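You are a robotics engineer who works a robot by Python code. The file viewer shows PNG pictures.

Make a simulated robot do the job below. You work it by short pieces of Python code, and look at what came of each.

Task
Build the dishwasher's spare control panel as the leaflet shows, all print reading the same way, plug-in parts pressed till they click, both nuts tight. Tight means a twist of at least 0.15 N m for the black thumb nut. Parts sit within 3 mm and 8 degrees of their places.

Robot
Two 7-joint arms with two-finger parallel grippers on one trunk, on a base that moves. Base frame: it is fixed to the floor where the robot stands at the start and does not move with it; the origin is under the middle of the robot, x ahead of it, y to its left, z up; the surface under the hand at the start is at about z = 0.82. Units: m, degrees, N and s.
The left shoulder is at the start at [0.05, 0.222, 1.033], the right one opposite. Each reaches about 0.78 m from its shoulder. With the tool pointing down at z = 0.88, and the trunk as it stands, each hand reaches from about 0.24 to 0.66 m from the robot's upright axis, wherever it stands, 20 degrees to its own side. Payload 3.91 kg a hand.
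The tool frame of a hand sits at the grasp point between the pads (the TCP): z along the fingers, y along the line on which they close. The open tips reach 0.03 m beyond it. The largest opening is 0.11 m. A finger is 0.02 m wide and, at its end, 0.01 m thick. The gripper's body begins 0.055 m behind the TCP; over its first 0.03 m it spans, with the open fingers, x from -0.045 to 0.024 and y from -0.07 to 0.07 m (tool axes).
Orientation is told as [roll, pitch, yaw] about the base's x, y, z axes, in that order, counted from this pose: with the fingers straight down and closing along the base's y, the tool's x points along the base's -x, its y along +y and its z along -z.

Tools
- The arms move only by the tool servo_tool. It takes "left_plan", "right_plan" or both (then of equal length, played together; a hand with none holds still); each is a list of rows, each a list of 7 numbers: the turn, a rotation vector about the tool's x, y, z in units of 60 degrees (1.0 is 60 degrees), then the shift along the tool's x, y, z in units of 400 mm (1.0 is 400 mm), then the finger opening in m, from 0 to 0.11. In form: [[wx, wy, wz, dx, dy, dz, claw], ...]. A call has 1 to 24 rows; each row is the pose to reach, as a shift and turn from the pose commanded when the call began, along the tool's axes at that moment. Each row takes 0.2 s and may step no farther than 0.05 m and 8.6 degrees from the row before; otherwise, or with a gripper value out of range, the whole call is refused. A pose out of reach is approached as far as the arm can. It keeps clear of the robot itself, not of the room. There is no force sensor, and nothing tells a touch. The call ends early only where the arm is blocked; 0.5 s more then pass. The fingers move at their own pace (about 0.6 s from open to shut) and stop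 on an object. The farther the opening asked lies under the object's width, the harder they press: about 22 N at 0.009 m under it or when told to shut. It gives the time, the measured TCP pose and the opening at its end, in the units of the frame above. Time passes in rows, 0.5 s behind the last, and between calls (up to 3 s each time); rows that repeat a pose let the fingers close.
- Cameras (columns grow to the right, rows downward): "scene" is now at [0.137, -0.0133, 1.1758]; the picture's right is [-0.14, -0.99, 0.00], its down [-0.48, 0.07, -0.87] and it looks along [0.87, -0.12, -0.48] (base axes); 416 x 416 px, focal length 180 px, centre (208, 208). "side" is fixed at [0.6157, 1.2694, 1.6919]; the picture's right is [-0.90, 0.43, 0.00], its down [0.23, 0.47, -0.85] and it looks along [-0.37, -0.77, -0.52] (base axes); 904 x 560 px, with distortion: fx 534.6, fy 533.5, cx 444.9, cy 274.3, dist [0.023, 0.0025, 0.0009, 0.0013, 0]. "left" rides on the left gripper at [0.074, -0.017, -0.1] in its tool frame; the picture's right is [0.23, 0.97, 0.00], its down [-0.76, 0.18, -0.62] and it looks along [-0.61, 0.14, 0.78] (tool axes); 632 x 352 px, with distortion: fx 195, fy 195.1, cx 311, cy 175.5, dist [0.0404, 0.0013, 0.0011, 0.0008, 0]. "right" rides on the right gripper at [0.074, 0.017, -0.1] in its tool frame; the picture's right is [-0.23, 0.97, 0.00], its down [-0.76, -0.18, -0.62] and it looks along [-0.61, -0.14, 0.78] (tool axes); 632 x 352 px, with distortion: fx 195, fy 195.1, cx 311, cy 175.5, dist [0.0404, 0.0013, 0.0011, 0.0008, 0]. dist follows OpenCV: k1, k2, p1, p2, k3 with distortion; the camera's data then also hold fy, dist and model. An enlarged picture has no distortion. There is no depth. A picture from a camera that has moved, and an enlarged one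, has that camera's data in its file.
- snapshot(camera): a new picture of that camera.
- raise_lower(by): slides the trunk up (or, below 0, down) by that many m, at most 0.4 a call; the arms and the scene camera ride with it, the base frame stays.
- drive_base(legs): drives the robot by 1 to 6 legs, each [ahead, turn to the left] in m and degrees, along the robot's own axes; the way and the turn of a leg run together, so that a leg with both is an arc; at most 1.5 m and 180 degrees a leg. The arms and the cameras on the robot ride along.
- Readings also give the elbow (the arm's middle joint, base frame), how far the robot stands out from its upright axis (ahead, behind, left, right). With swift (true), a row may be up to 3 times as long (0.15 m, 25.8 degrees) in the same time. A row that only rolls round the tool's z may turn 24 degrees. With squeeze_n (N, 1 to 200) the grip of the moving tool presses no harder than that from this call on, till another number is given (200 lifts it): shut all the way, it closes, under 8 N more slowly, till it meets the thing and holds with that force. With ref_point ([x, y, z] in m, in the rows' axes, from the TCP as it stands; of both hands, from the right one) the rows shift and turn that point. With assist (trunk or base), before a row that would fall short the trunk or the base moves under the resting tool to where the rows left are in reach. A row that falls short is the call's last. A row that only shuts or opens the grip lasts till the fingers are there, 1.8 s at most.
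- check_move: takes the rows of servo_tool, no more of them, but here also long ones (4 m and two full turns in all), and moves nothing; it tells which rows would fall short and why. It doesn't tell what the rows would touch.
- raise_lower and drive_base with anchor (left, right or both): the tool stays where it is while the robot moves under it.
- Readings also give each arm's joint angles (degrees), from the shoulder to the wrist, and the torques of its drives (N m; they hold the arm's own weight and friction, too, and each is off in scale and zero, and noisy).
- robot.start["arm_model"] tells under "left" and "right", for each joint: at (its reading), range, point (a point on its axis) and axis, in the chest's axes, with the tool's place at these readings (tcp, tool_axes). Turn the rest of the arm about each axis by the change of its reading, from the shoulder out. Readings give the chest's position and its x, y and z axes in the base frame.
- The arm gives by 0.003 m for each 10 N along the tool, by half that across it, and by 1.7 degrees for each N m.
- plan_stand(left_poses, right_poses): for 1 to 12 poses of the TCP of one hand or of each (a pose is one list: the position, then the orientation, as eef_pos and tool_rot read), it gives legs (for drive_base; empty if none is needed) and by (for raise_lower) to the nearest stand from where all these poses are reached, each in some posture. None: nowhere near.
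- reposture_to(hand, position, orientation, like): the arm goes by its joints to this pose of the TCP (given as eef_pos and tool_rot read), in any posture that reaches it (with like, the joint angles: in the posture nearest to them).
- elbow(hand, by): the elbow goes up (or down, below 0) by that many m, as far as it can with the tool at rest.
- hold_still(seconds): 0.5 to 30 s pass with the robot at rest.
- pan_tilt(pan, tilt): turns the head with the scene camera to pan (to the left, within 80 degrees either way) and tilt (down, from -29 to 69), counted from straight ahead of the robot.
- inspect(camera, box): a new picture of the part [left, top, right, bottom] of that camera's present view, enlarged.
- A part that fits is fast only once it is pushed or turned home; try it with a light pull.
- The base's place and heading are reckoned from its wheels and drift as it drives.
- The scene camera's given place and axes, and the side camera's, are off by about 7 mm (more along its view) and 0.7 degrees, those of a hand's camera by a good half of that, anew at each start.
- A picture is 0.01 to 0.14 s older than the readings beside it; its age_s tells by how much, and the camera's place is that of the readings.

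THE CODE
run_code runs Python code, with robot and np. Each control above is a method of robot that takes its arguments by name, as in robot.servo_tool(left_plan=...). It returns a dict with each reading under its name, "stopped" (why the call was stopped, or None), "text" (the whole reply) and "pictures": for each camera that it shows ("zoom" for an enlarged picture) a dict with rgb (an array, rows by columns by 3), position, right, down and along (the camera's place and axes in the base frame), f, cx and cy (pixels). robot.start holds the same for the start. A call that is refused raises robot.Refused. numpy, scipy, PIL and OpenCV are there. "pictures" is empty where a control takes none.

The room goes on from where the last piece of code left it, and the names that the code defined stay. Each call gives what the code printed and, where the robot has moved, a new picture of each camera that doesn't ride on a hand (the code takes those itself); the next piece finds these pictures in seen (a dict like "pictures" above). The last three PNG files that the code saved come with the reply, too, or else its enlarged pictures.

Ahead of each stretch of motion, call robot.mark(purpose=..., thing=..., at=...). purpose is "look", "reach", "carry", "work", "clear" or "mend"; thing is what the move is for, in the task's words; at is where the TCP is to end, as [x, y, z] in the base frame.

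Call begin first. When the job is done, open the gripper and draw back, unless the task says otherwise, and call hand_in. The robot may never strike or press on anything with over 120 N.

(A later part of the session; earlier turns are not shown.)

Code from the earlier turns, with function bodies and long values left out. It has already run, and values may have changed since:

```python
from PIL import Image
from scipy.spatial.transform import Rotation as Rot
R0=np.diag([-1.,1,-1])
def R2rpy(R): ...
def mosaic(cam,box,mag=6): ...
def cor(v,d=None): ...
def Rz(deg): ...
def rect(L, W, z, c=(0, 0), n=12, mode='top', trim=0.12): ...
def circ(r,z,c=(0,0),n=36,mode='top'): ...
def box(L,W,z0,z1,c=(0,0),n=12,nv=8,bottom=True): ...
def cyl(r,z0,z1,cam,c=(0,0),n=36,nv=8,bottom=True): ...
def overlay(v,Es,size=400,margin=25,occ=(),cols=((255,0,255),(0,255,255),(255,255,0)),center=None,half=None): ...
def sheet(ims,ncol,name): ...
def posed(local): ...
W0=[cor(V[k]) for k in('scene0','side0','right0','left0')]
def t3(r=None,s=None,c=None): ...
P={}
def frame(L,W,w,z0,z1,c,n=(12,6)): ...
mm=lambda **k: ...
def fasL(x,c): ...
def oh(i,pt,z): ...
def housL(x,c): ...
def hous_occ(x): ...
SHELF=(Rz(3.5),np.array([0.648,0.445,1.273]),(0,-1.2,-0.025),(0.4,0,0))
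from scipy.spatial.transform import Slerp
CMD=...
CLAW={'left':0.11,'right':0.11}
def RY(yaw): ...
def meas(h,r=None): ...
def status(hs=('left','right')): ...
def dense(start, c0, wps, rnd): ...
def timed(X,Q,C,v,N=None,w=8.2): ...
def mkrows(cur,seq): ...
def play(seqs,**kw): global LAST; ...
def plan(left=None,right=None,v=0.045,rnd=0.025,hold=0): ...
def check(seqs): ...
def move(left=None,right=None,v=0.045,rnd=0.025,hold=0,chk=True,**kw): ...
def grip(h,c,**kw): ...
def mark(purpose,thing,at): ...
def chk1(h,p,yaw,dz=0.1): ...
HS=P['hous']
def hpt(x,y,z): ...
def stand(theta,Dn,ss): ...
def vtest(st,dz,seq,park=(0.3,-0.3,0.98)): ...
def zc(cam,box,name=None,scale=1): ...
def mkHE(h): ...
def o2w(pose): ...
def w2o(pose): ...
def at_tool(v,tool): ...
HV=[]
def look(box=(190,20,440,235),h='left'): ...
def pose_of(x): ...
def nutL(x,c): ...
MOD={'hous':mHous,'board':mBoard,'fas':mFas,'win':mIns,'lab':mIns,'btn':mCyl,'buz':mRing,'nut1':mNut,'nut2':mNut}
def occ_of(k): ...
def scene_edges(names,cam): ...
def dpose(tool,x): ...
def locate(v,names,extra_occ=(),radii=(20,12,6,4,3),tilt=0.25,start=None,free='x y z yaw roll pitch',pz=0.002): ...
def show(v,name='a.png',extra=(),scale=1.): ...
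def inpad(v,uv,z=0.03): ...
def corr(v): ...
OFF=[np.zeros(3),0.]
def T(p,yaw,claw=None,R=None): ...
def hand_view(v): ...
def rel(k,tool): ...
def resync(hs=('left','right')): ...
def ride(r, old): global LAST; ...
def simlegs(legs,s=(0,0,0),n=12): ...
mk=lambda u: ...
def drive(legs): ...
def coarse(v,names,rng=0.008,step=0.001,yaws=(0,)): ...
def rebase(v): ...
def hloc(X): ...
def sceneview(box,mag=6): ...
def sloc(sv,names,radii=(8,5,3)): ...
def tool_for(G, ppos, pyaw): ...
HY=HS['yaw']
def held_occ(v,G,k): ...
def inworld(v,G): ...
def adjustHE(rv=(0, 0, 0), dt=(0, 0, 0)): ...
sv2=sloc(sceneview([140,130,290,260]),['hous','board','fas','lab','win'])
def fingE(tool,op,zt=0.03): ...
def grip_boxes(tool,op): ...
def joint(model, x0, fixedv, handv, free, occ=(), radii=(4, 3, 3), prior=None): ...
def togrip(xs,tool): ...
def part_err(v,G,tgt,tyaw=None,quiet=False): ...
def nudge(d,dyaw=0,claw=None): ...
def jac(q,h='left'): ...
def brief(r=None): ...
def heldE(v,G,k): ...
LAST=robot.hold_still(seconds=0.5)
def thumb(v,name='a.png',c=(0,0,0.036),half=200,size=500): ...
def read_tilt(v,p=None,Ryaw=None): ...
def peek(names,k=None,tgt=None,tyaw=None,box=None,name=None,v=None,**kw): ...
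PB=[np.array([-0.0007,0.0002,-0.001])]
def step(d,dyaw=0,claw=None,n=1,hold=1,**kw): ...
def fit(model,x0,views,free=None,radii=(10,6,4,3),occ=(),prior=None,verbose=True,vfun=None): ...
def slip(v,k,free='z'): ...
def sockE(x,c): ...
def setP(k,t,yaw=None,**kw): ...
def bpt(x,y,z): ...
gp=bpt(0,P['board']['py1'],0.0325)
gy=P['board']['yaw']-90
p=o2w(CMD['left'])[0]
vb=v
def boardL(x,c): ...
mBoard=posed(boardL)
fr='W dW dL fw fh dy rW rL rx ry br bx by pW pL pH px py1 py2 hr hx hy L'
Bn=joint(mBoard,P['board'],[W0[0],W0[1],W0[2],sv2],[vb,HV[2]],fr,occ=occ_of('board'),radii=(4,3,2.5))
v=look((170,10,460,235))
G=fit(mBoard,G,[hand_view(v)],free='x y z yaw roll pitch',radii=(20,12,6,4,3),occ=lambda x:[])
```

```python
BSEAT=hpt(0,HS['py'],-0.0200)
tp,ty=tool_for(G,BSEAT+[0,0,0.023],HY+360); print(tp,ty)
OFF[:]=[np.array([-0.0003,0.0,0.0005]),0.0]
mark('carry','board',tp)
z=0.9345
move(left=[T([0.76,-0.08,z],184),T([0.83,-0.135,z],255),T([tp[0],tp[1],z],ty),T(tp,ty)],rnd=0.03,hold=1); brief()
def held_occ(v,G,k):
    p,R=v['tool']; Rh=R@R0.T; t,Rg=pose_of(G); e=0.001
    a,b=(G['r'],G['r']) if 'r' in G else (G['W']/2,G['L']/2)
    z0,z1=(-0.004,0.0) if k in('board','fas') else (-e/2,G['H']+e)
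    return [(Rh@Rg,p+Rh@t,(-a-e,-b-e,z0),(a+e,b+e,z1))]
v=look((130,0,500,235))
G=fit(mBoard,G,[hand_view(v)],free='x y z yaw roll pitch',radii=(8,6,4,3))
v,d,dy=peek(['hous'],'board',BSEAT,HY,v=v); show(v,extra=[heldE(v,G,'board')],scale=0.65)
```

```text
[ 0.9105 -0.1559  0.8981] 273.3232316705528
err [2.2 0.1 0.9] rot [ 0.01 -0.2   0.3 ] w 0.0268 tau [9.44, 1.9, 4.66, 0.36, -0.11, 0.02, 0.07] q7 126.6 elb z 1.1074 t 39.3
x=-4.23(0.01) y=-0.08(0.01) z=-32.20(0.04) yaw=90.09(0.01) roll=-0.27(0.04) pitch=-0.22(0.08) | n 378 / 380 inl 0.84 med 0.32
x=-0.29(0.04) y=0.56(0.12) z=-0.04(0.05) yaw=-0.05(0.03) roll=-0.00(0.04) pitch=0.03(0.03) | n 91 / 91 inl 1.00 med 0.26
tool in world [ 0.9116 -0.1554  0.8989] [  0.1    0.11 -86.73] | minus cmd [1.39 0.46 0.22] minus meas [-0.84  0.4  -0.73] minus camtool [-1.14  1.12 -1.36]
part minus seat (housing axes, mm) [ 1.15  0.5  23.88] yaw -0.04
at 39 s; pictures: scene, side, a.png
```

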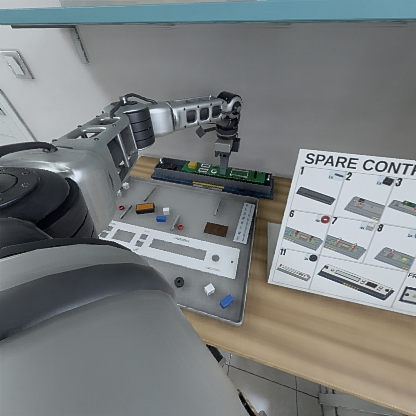

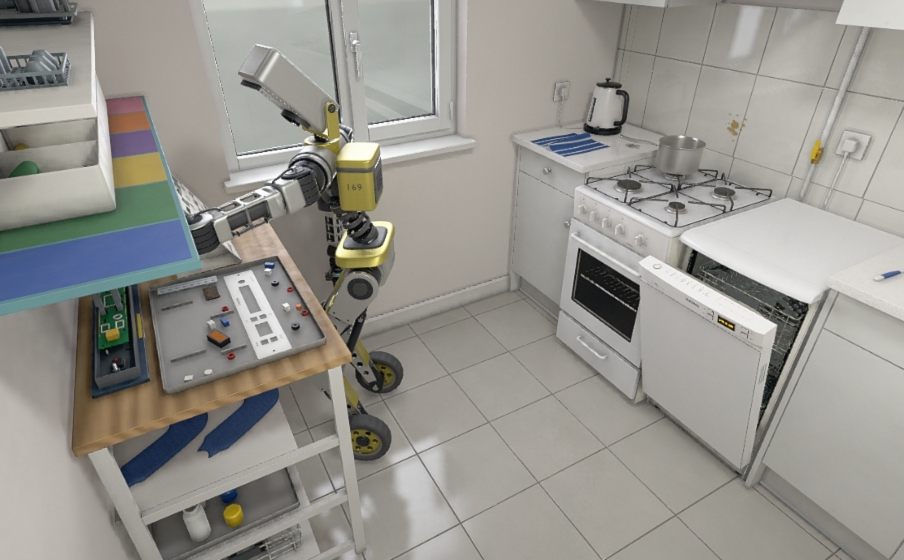

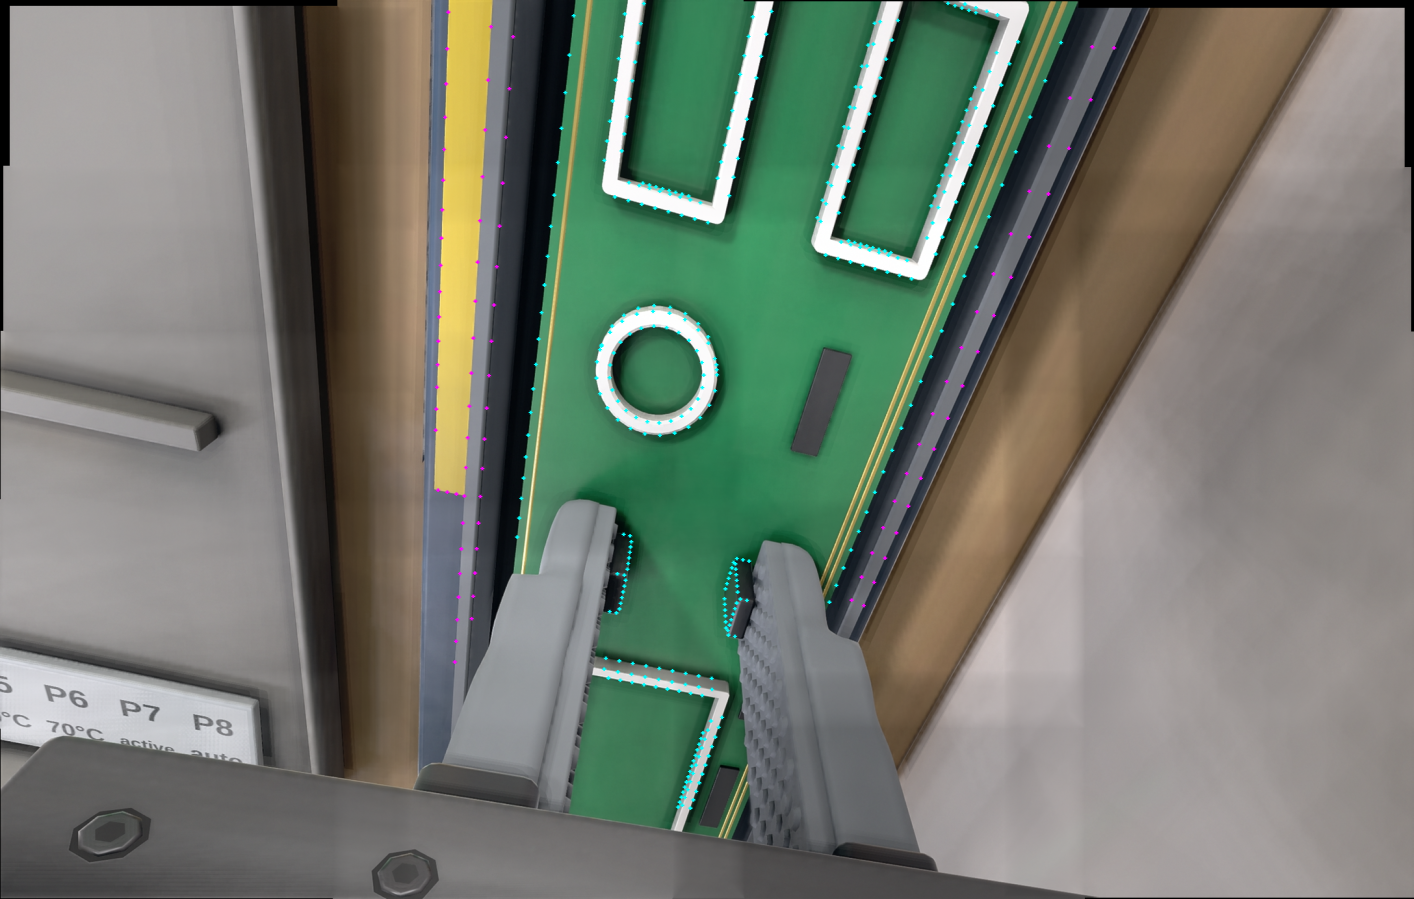

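```python
PB[0]=np.array([-0.0007,0.0003,-0.001])
move(left=[nudge(-d+[0,0,0.0128],-dy)],v=0.008,hold=1); brief()
BOXW=(190,0,440,235)
v,d,dy=peek(['hous'],'board',BSEAT,HY,box=BOXW)
def worldx(v,G):
    t,R=inworld(v,G); e=Rot.from_matrix(R).as_euler('ZYX',degrees=True); x=dict(G,x=t[0],y=t[1],z=t[2],yaw=e[0])
    if 'roll' in G: x['roll']=e[2]; x['pitch']=e[1]
    return x
def cross(v,k,tgt,sbox=[145,150,290,260],dbox=[70,275,160,400],free='x y z yaw',names=('hous','fas','lab','win')):
    xw=worldx(v,G); hb=grip_boxes(v['tool'],v['open'])+[(v['tool'][1],v['tool'][0],(-.05,-.075,-.25),(.1,.075,-.055))]
    s1=sceneview(sbox); E=scene_edges(names,s1['position']); s1=sloc(s1,names,radii=(6,4,3)); s2=cor(mosaic('side',dbox))
    oc=hous_occ(HS)+[SHELF]+hb
    xs=fit(MOD[k],xw,[s1,s2],free=free,radii=(4,3,2.5),occ=oc)
    print('fixed cameras: part minus seat',(Rz(-HY)@(np.array([xs['x'],xs['y'],xs['z']])-tgt)*1000).round(2),'yaw',round((xs.get('yaw',HY)-HY+90)%180-90,2))
    return s1,s2,xs,oc
s1,s2,xs,oc=cross(v,'board',BSEAT,free='x y z yaw roll pitch')
sheet([overlay(s1,[mBoard(xs,s1['position'])],(1400,500),10,occ=oc),np.rot90(overlay(s2,[mBoard(xs,s2['position'])],(500,1400),10,occ=oc))],1,'a.png')
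```

```text
err [ 1.2 -0.6  0.8] rot [ 0.01 -0.1   0.26] w 0.0268 tau [9.42, 1.96, 4.52, 0.36, -0.17, 0.0, 0.0] q7 127.0 elb z 1.1003 t 40.1
x=0.36(0.03) y=0.80(0.12) z=-0.03(0.05) yaw=0.07(0.03) roll=-0.00(0.04) pitch=0.03(0.03) | n 86 / 86 inl 1.00 med 0.21
tool in world [ 0.9094 -0.1557  0.887 ] [  0.08   0.05 -86.57] | minus cmd [ 0.23  0.71 -0.6 ] minus meas [-1.02  1.28 -1.43] minus camtool [ 0.34  0.92 -0.63]
part minus seat (housing axes, mm) [-1.17  0.28 11.98] yaw 0.12
x=-0.82(0.14) y=1.15(0.23) z=-0.14(0.30) yaw=-0.07(0.01) roll=-0.02(0.02) pitch=0.01(0.03) | n 852 / 923 inl 0.86 med 0.25
x=909.14(0.04) y=-151.41(0.04) z=854.37(0.04) yaw=3.50(0.04) roll=-0.24(0.03) pitch=-0.25(0.09) | n 1220 / 1237 inl 0.82 med 0.32
fixed cameras: part minus seat [-1.09  0.35 11.58] yaw 0.1
at 40 s; pictures: scene, side, a.png
```

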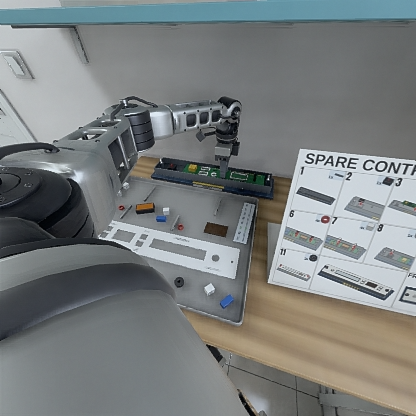

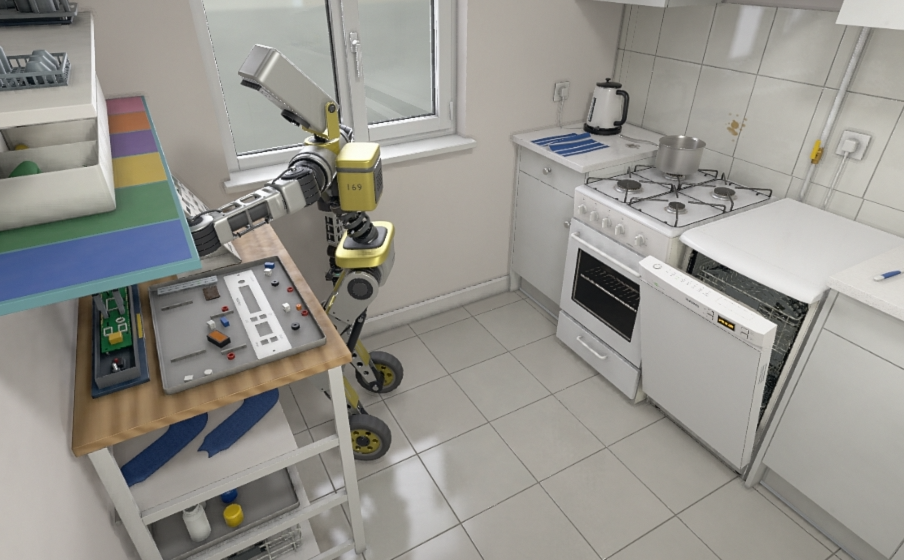

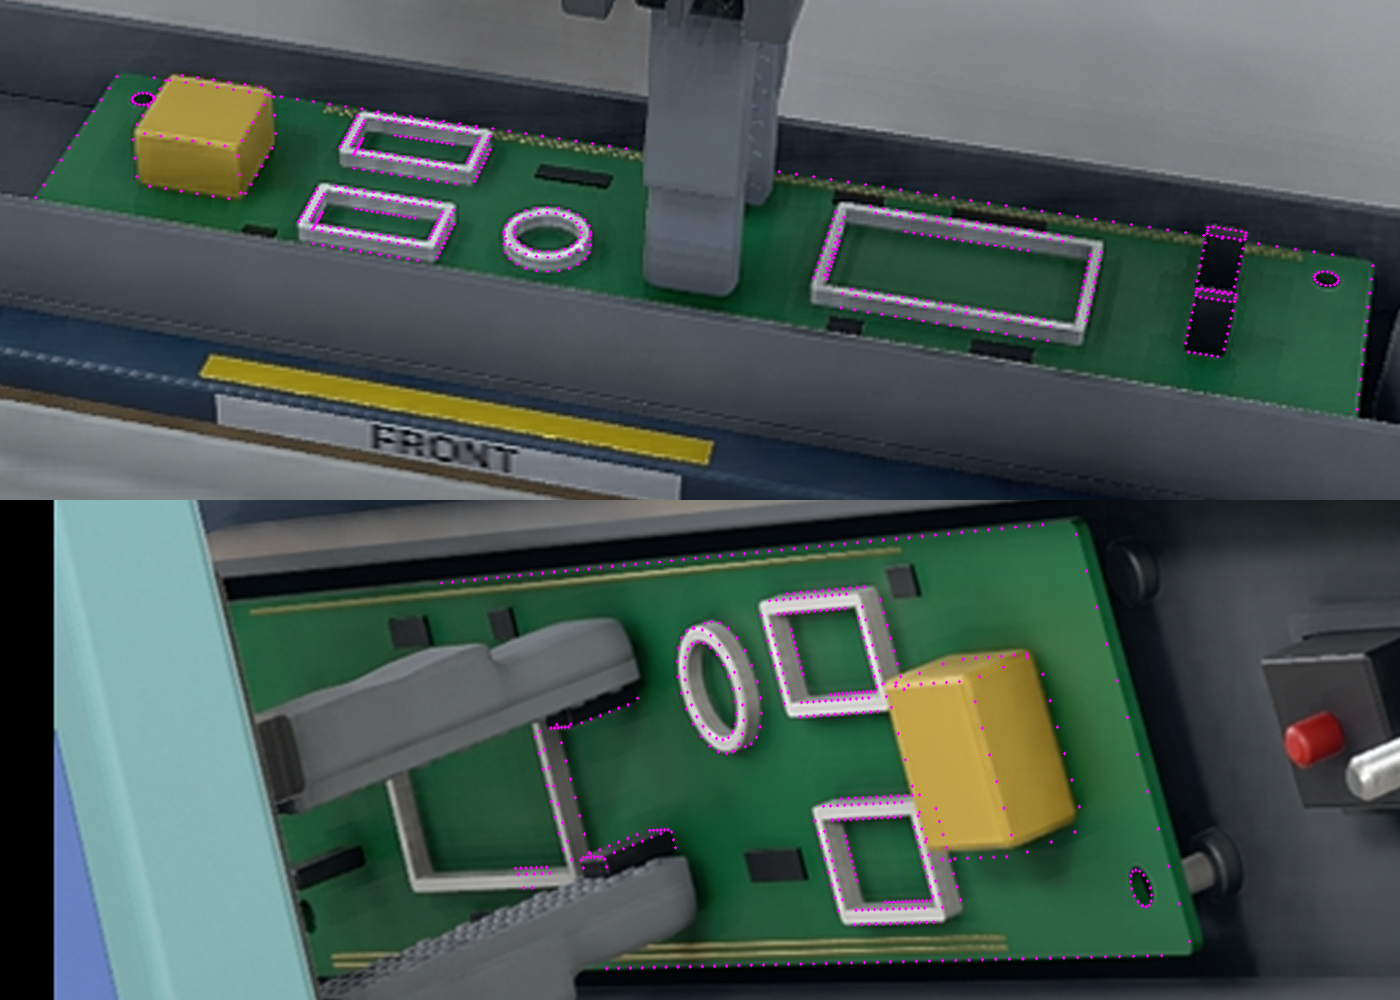

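```python
step([0.0011,-0.0001,0.0],-0.1,hold=2); brief()
v,d,dy=peek(['hous'],'board',BSEAT,HY,box=BOXW)
if np.hypot(d[0],d[1])<0.0006:
    mark('work','board',v['tool'][0]-[0,0,0.012])
    step([0,0,-0.006],n=3); brief()
    v=look(BOXW); G=fit(mBoard,G,[hand_view(v)],free='x y z yaw roll pitch',radii=(10,6,4,3))
    v,d,dy=peek(['hous'],'board',BSEAT,HY,v=v)
```

```text
err [ 1.3 -2.2  1.8] rot [ 0.01 -0.2   0.36] w 0.0268 tau [10.02, 2.72, 4.51, 0.95, -0.15, -0.02, 0.06] q7 126.7 elb z 1.1012 t 40.8
x=0.24(0.03) y=1.34(0.12) z=-0.04(0.05) yaw=0.14(0.02) roll=-0.00(0.04) pitch=0.04(0.03) | n 89 / 89 inl 1.00 med 0.24
tool in world [ 0.9107 -0.1566  0.8875] [  0.1    0.05 -86.59] | minus cmd [ 0.46 -0.   -0.11] minus meas [-0.88  2.16 -1.94] minus camtool [-0.05  1.13 -0.14]
part minus seat (housing axes, mm) [ 0.12 -0.61 12.47] yaw 0.09
at 41 s; pictures: scene, side, a.png
```

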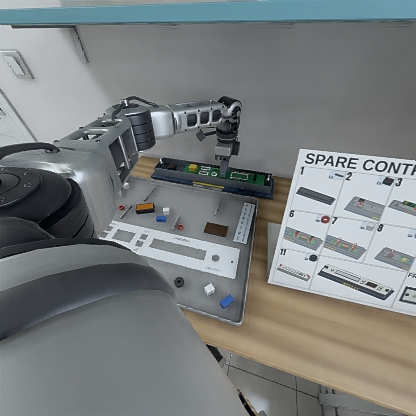

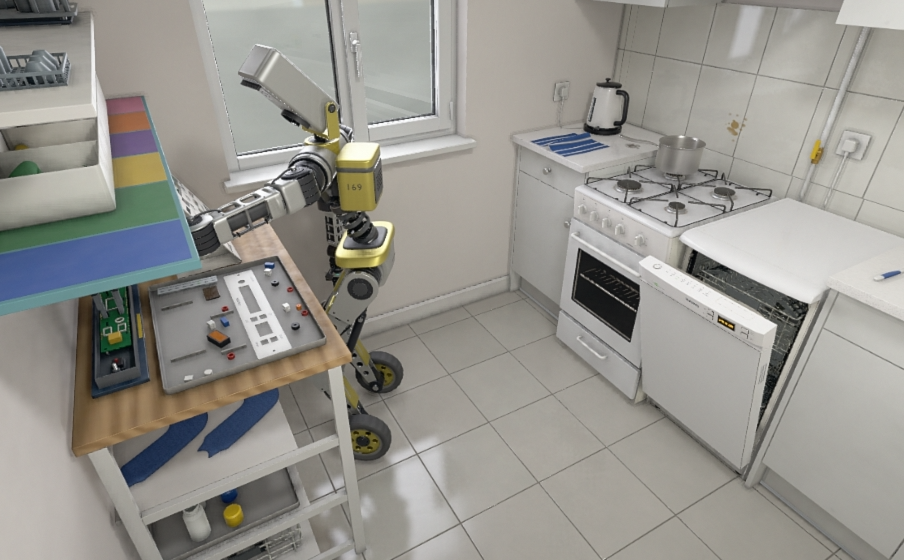

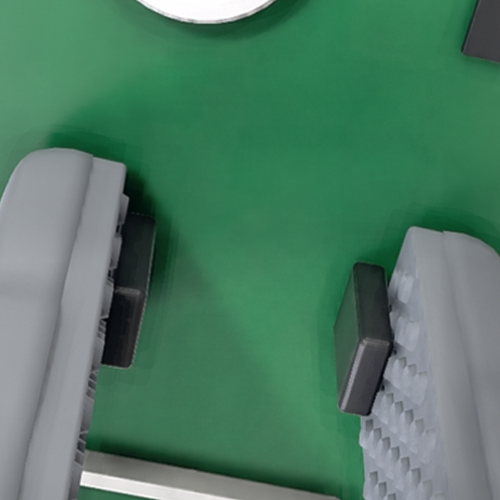

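```python
mark('work','board',v['tool'][0]-[0,0,0.012])
step([0,0.0002,-0.006],-0.05,n=3); brief()
v=look(BOXW); G=fit(mBoard,G,[hand_view(v)],free='x y z yaw roll pitch',radii=(10,6,4,3))
v,d,dy=peek(['hous'],'board',BSEAT,HY,v=v)
s1=sceneview([150,150,285,215]); Image.fromarray(s1['rgb']).resize((s1['rgb'].shape[1]*2,s1['rgb'].shape[0]*2),Image.BICUBIC).save('a.png')
```

```text
err [ 0.3 -0.6  0.4] rot [ 0.01 -0.2   0.41] w 0.0268 tau [9.57, 1.97, 4.42, 0.61, -0.1, -0.01, 0.03] q7 126.6 elb z 1.0957 t 41.7
x=-4.23(0.01) y=-0.07(0.01) z=-32.21(0.04) yaw=90.08(0.01) roll=-0.24(0.04) pitch=-0.30(0.08) | n 379 / 381 inl 0.85 med 0.27
x=0.97(0.03) y=0.11(0.11) z=0.01(0.05) yaw=0.22(0.02) roll=0.01(0.04) pitch=0.05(0.03) | n 88 / 88 inl 1.00 med 0.19
tool in world [ 0.9107 -0.1563  0.8808] [  0.14  -0.02 -86.57] | minus cmd [ 0.48 -0.   -0.75] minus meas [ 0.14  0.56 -1.18] minus camtool [ 0.41  0.26 -0.8 ]
part minus seat (housing axes, mm) [ 0.19 -0.45  5.82] yaw 0.11
at 42 s; pictures: scene, side, a.png
```

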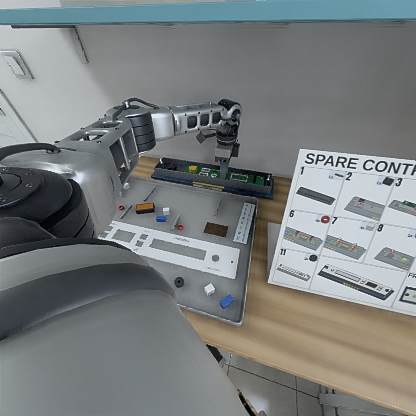

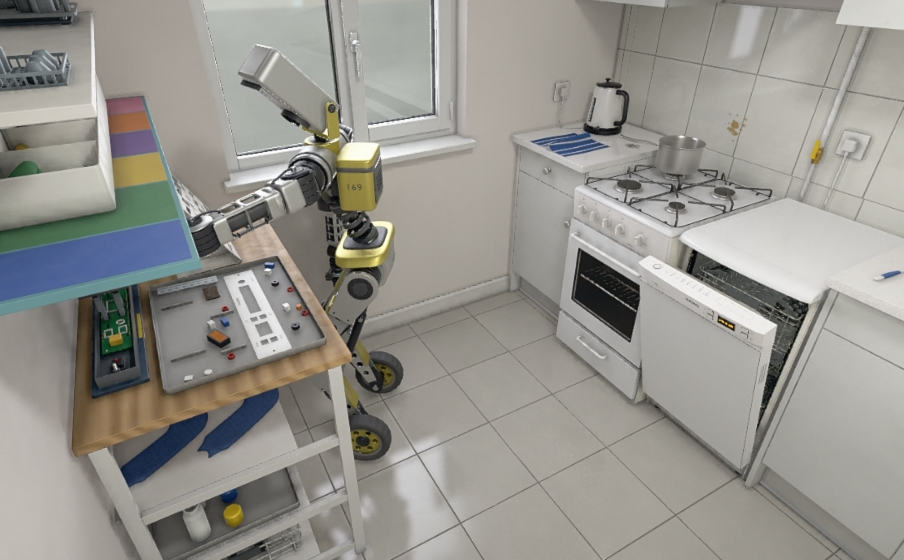

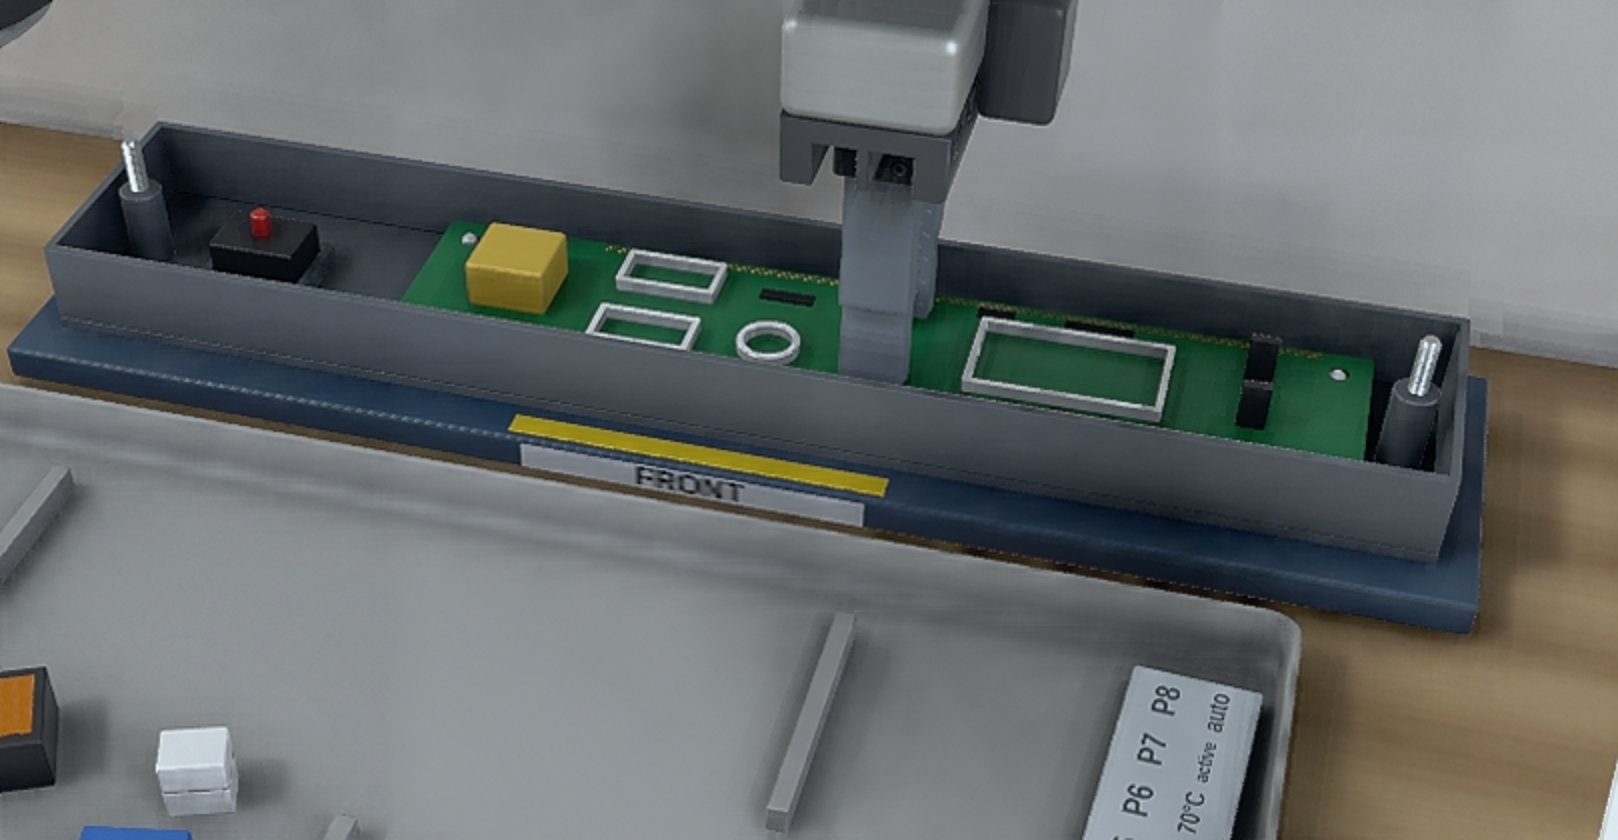

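```python
step([0,0.0002,-0.0145],n=4); brief()
v=look(BOXW); g=fit(mBoard,G,[hand_view(v)],free='x y z yaw roll pitch',radii=(10,6,4,3)); G=g
v,d,dy=peek(['hous'],'board',BSEAT,HY,v=v); over=v['tool'][0][2]-v['cmd'][0][2]; print('overtravel',over)
step([0,0,over+0.0038],n=3); brief()
v=look(BOXW); g=fit(mBoard,G,[hand_view(v)],free='x y z yaw roll pitch',radii=(10,6,4,3)); G=g
v,d,dy=peek(['hous'],'board',BSEAT,HY,v=v)
```

```text
err [ 1.7 -0.8  9. ] rot [-0.09 -0.11  0.41] w 0.0268 tau [4.26, 0.81, 1.46, 0.8, -0.02, -0.84, 0.09] q7 125.8 elb z 1.0966 t 42.8
x=-4.27(0.01) y=-0.11(0.01) z=-32.14(0.04) yaw=90.03(0.01) roll=0.02(0.04) pitch=-0.02(0.08) | n 379 / 381 inl 0.85 med 0.29
x=-0.27(0.03) y=0.31(0.11) z=0.02(0.04) yaw=0.17(0.02) roll=-0.00(0.03) pitch=0.03(0.03) | n 87 / 88 inl 1.00 med 0.19
tool in world [ 0.9111 -0.1561  0.8756] [  0.09  -0.04 -86.61] | minus cmd [0.84 0.05 8.51] minus meas [-0.91  0.81 -0.52] minus camtool [-1.03  0.41 -1.44]
part minus seat (housing axes, mm) [ 0.49 -0.19  0.65] yaw 0.01
overtravel 0.00851370114093608
err [ 0.6 -1.1  1.7] rot [0.   0.   0.31] w 0.0268 tau [9.78, 3.09, 4.32, 0.85, -0.21, -0.07, 0.05] q7 126.2 elb z 1.0992 t 43.8
x=-4.28(0.01) y=-0.10(0.01) z=-32.13(0.04) yaw=90.03(0.01) roll=0.03(0.04) pitch=-0.03(0.08) | n 380 / 381 inl 0.84 med 0.27
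x=0.39(0.03) y=0.57(0.11) z=-0.94(0.05) yaw=0.14(0.02) roll=-0.02(0.04) pitch=0.02(0.03) | n 88 / 88 inl 0.98 med 0.19
tool in world [ 0.9111 -0.1562  0.8793] [ -0.07  -0.02 -86.64] | minus cmd [ 0.86 -0.09 -0.03] minus meas [ 0.21  0.98 -1.75] minus camtool [-0.84  0.76 -2.13]
part minus seat (housing axes, mm) [ 0.42 -0.31  4.43] yaw -0.02
at 44 s; pictures: scene, side, a.png
```

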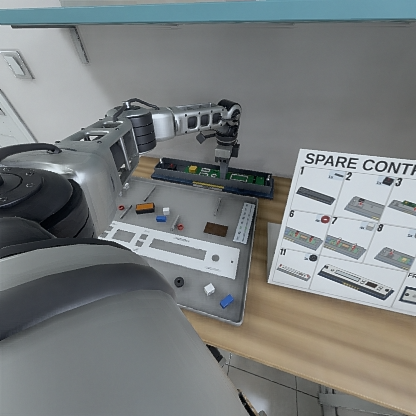

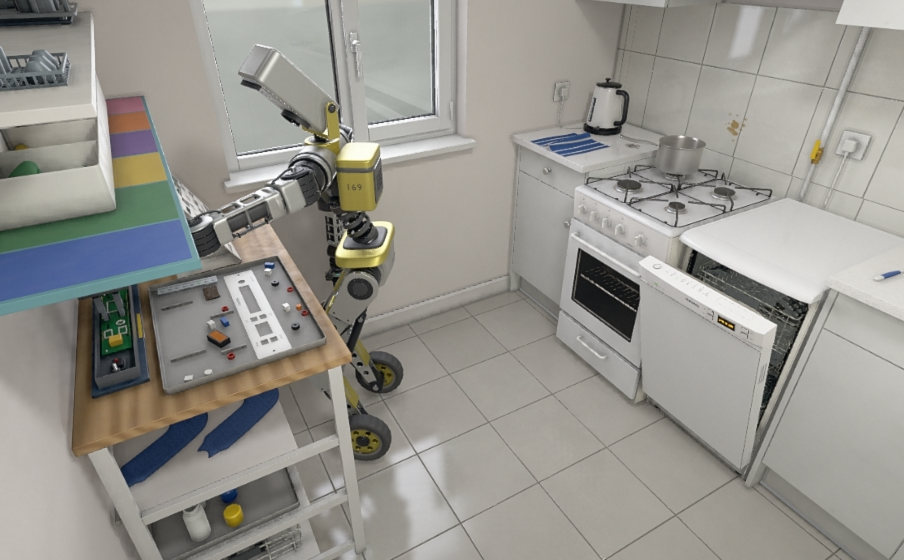

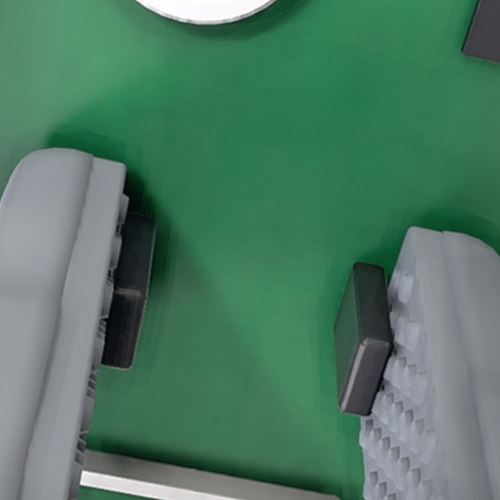

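```python
step([-0.0003,0.0002,-0.0175],n=5); brief()
v=look(BOXW); G=fit(mBoard,G,[hand_view(v)],free='x y z yaw roll pitch',radii=(10,6,4,3))
v,d,dy=peek(['hous'],'board',BSEAT,HY,v=v); over=v['tool'][0][2]-v['cmd'][0][2]; print('overtravel',over, jac(LAST['left_joint angles'])[2])
step([0,0,over+0.002],n=3); brief()
v,d,dy=peek(['hous'],'board',BSEAT,HY,box=BOXW)
```

```text
err [ 2.2 -0.4 12.6] rot [-0.18 -0.31  0.31] w 0.027 tau [1.87, -1.04, -0.18, 0.71, 0.53, -0.43, 0.0] q7 125.9 elb z 1.0923 t 45.0
x=-4.48(0.01) y=-0.02(0.01) z=-30.53(0.04) yaw=89.96(0.01) roll=0.21(0.04) pitch=0.24(0.08) | n 377 / 377 inl 0.81 med 0.32
x=-0.19(0.02) y=1.03(0.11) z=-0.20(0.04) yaw=0.24(0.02) roll=-0.00(0.03) pitch=0.02(0.03) | n 86 / 86 inl 1.00 med 0.17
tool in world [ 0.9109 -0.1561  0.874 ] [  0.32  -0.23 -86.55] | minus cmd [ 0.94 -0.18 12.08] minus meas [-1.31  0.19 -0.53] minus camtool [-0.46  2.46 -1.87]
part minus seat (housing axes, mm) [ 0.5  -0.09  0.63] yaw 0.01
overtravel 0.012084458537546805 [ 0.474   0.0519  0.252   0.024   0.0003 -0.001  -0.    ]
err [ 0.6 -0.6  1.7] rot [ 0.01 -0.1   0.31] w 0.0271 tau [9.98, 1.99, 4.34, 0.74, -0.03, 0.21, -0.08] q7 126.6 elb z 1.0958 t 46.0
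x=0.33(0.03) y=0.51(0.11) z=-1.60(0.04) yaw=0.25(0.03) roll=-0.01(0.04) pitch=0.05(0.03) | n 84 / 84 inl 1.00 med 0.21
tool in world [ 0.9101 -0.1565  0.8754] [  0.03   0.02 -86.54] | minus cmd [ 0.21 -0.55 -0.61] minus meas [-0.44  0.02 -2.34] minus camtool [-0.31  1.6  -2.87]
part minus seat (housing axes, mm) [-0.41 -0.28  2.04] yaw 0.02
at 46 s; pictures: scene, side, a.png
```

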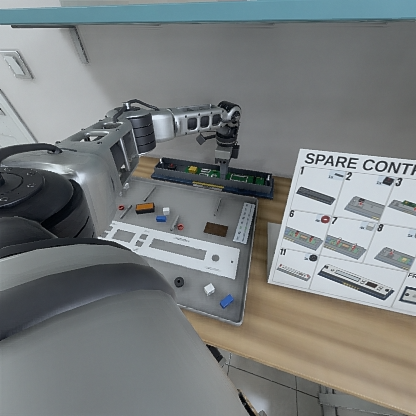

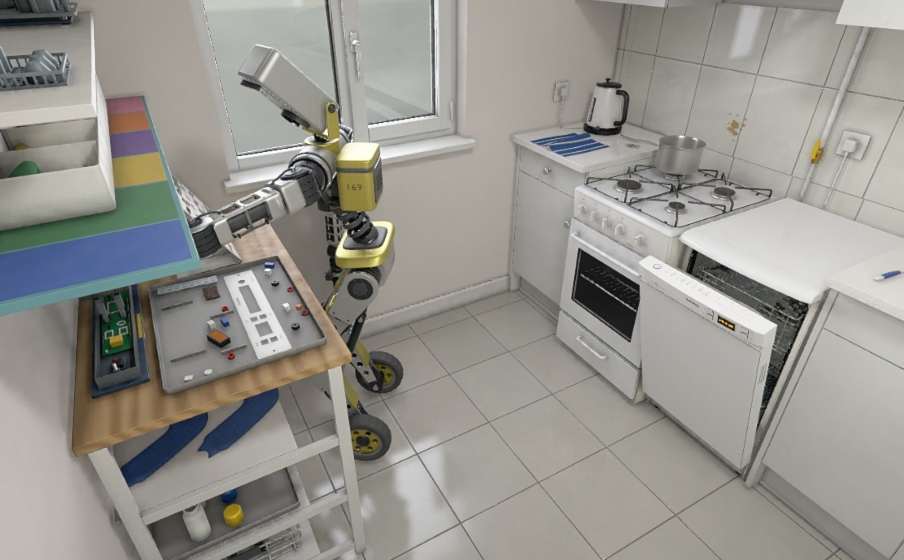

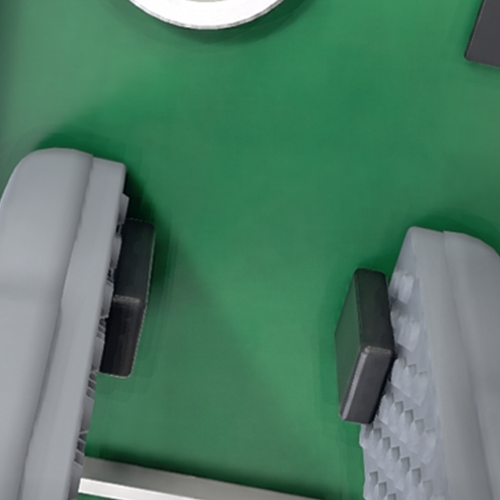

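```python
_dense=dense
def dense(start,c0,wps,rnd,v=0.045):
    X,Q,C=_dense(start,c0,wps,rnd); n=len(wps)
    vs=np.array([w[3] if len(w)>3 and w[3] else v for w in wps]); return X,Q,C,np.repeat(vs,200)
def timed(X,Q,C,vs,N=None,w=8.2):
    dl=np.linalg.norm(np.diff(X,axis=0),axis=1); vs=vs.copy()
    for rng in(range(1,len(vs)),range(len(vs)-2,-1,-1)):     # ease between fast and slow stretches
        st=1 if rng.step>0 else -1
        for i in rng: vs[i]=min(vs[i],np.sqrt(vs[i-st]**2+2*0.016*dl[i]))
    ds=np.maximum.reduce([dl/vs,np.degrees((Q[1:]*Q[:-1].inv()).magnitude())/w,abs(np.diff(C))/0.03,np.full(len(C)-1,1e-7)])
    s=np.r_[0,np.cumsum(ds)]; T_=s[-1]
    def prof(N):
        a=np.ones(N)
        if N>=2: a[-1]=0.5
        if N>=3: a[0]=0.65
        return a
    if N is None:
        N=1
        while prof(N).sum()<T_: N+=1
    a=prof(N); t=np.cumsum(a)/a.sum()*T_; f=np.interp(t,s,np.arange(len(s))); f[-1]=len(s)-1
    Xo=np.stack([np.interp(f,np.arange(len(s)),X[:,k]) for k in range(3)],-1)
    return list(zip(Xo,Slerp(np.arange(len(s)),Q)(f).as_matrix(),np.interp(f,np.arange(len(s)),C)))
def plan(left=None,right=None,v=0.045,rnd=0.025,hold=0):
    D={h:dense(CMD[h],CLAW[h],w,rnd,v) for h,w in(('left',left),('right',right)) if w}
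    N=max(len(timed(*d)) for d in D.values()); seqs={h:timed(*d,N) for h,d in D.items()}
    return {h:s+[s[-1]]*hold for h,s in seqs.items()}
def T(p,yaw,claw=None,v=None):
    q,Ro=w2o((np.array(p,float)+OFF[0],RY(yaw+OFF[1]))); return (q,Ro,claw,v)
def here():
    p,R=o2w(CMD['left']); y=R2rpy(R)[2]-OFF[1]; return p-OFF[0],y
YAW=[273.4]
def travel(to,yaw,claw=None,z=0.925,vend=0.012,rnd=0.02,hold=0,up=None,via=()):
    # up out of where the hand is, across while turning the short or the long way as the wrist needs, and straight down
    p,_=here(); y0=YAW[0]; wps=[]
    if p[2]<z-0.004: wps.append(T([p[0],p[1],z],y0,None,up))
    pts=[np.array([p[0],p[1],z])]+[np.array(a,float) for a in via]+[np.array([to[0],to[1],max(z,to[2])])]
    L=np.r_[0,np.cumsum([np.linalg.norm(b-a) for a,b in zip(pts[:-1],pts[1:])])]+0.; L=L/max(L[-1],1e-9)
    ts=sorted(set(list(L[1:])+([1/3,2/3] if abs(yaw-y0)>120 else [])))
    for t in ts:
        q=np.array([np.interp(t,L,[a[i] for a in pts]) for i in range(3)]); wps.append(T(q,y0+(yaw-y0)*t,claw))
    if to[2]<z-0.002: wps.append(T(to,yaw,claw,vend))
    r=move(left=wps,rnd=rnd,hold=hold); YAW[0]=yaw; return r
step([0.0002,0,-0.002],hold=0)
xw=worldx(v,G); setP('board',hpt(0,HS['py'],-0.0197),HY); HELD=set()
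mark('clear','board',CMD['left'][0]+[0,0,0.05]); grip('left',0.035)
OFF[:]=[np.array([0.0,0.0,0.0005]),-0.1]
def gpos(k,tip): return np.array([P[k]['x'],P[k]['y'],0.8227+tip+0.03])
gp=gpos('relA',0.0065); gy=P['relA']['yaw']+270
mark('reach','relay',gp+[0,0,0.022])
travel(gp+[0,0,0.022],gy,0.020); brief()
v=peek(['relA','key2','rg2','disp','fas'],name='a.png')
```

```text
err [ 2.  -0.9  1.2] rot [-0.12  0.07  0.35] w 0.0208 tau [0.57, 2.85, 4.1, 0.67, -0.13, 0.09, 0.0] q7 153.0 elb z 1.1522 t 50.2
x=0.12(0.04) y=1.12(0.04) z=-0.91(0.06) yaw=-0.01(0.02) roll=0.01(0.04) pitch=0.00(0.04) | n 217 / 227 inl 0.82 med 0.47
tool in world [ 0.6537 -0.031   0.881 ] [ -0.09  -0.04 -74.73] | minus cmd [ 0.36  0.58 -0.74] minus meas [-1.68  1.47 -1.93] minus camtool [ 0.52  1.36 -1.9 ]
at 50 s; pictures: scene, side, a.png
```

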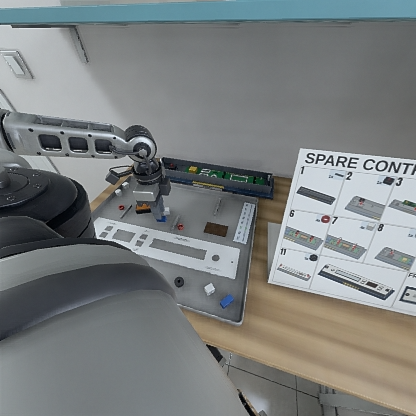

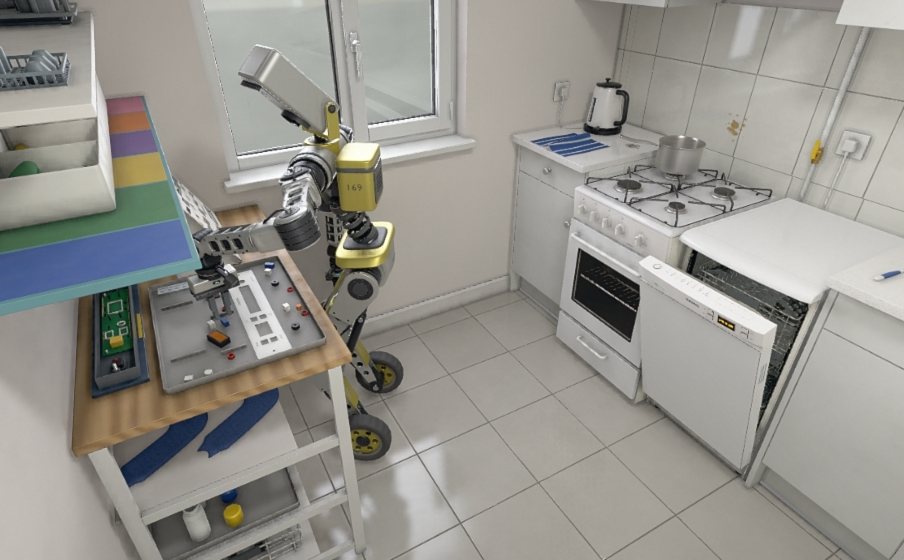

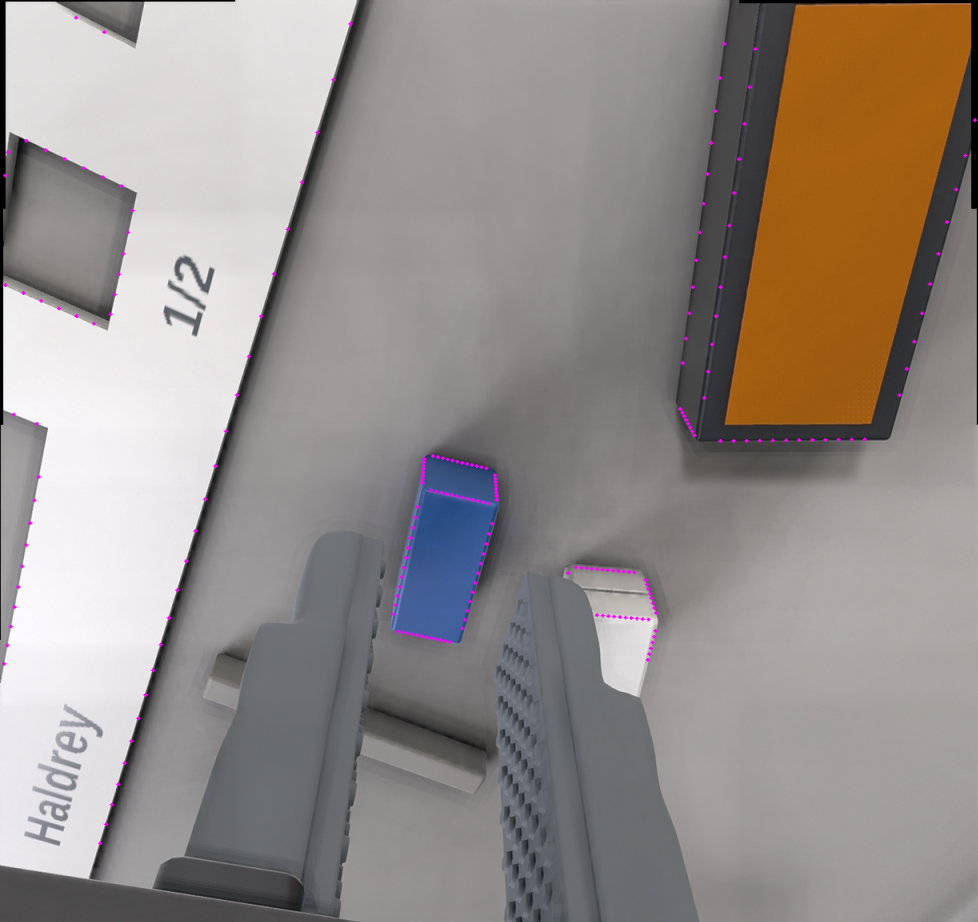

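```python
def refit(k,v,free=None,views=None):
    free=free or ('x y yaw' if 'yaw' in P[k] else 'x y')
    oc=[b for j in P if j!=k and j not in HELD for b in occ_of(j)]
    P[k]=fit(MOD[k],P[k],[v]+(views or []),free=free,radii=(6,4,3),occ=oc)
def take(k,gp,gy,op=None,lift=None):
    global G,HELD
    OFF[:]=corr(HV[-1]); mark('reach',NAME[k],gp)
    move(left=[T(gp,gy,op)],v=0.014); YAW[0]=gy; grip('left',0.0); brief()
    HELD={k}; G=rel(k,(gp,RY(gy)))
def fitG(v,k,free=None,pz=0.0002,**kw):
    global G
    free=free or ('x y z yaw' if 'yaw' in P[k] else 'x y z'); g0=G
    G=fit(MOD[k],G,[hand_view(v)],free=free,radii=kw.pop('radii',(12,8,5,3)),prior={'z':pz} if 'z' in free.split() else None,**kw); return G
NAME={'relA':'relay','relB':'relay','buz':'buzzer','disp':'display','btn':'round button','fas':'front plate','lab':'programme strip','win':'display window','nut1':'thumb nut','nut2':'thumb nut'}
for i in '1234': NAME['rg'+i]='red ring'; NAME['key'+i]='key'
refit('relA',v,'x y yaw L W H',[HV[2],W0[0],W0[1]])
gp=gpos('relA',0.0065); gy=P['relA']['yaw']+270
take('relA',gp,gy)
v=look((250,60,380,190)); fitG(v,'relA')
BD=P['board']
SEAT=bpt(BD['rx'],BD['ry'],0)
tp,ty=tool_for(G,SEAT+[0,0,0.0039+0.013],HY); ty=(ty-273.4+90)%180-90+273.4
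def place_pose(G,ppos,pyaw,near):
    ty=near if pyaw is None else (pyaw-G['yaw']-near+90)%180-90+near
    return np.array(ppos)-Rz(ty)@np.array([G['x'],G['y'],G['z']]),ty
tp,ty=place_pose(G,SEAT+[0,0,0.0039+0.013],HY,273.4)
OFF[:]=[np.array([-0.0006,-0.0001,0.0004]),-0.2]
mark('carry','relay',tp); travel(tp,ty,vend=0.010,hold=1); brief()
v=look(); fitG(v,'relA')
v,d,dy=peek(['board'],'relA',SEAT,HY,v=v,name='a.png')
```

```text
x=653.50(0.03) y=-31.66(0.03) yaw=15.04(0.14) L=27.68(0.06) W=12.79(0.05) H=14.00(0.06) | n 363 / 364 inl 0.89 med 0.49
err [ 1.2 -1.6 -1.2] rot [-0.03  0.1   0.38] w 0.0121 tau [0.67, 4.49, 4.04, 0.93, -0.04, -0.05, -0.02] q7 154.3 elb z 1.1526 t 51.7
x=-0.10(0.10) y=1.06(0.17) z=-36.29(0.17) yaw=94.80(0.71) | n 49 / 50 inl 0.67 med 0.67
err [ 0.   0.2 -1.1] rot [-0.2   0.1   0.22] w 0.0121 tau [8.31, 2.27, 3.85, 0.35, -0.13, -0.03, 0.09] q7 110.5 elb z 1.1051 t 54.6
x=-0.56(0.09) y=-0.06(0.12) z=-36.10(0.18) yaw=90.42(0.53) | n 50 / 50 inl 0.74 med 0.21
x=1.63(0.04) y=-0.17(0.05) z=-0.67(0.07) yaw=0.15(0.02) roll=-0.03(0.04) pitch=-0.02(0.04) | n 249 / 267 inl 0.88 med 0.29
tool in world [ 0.9213 -0.0797  0.8953] [ -0.03  -0.24 -91.45] | minus cmd [ 0.93  0.46 -1.37] minus meas [ 0.89  0.23 -0.29] minus camtool [ 0.98  0.04 -3.05]
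part minus seat (housing axes, mm) [-0.75  0.74 16.12] yaw -4.43
at 55 s; pictures: scene, side, a.png
```

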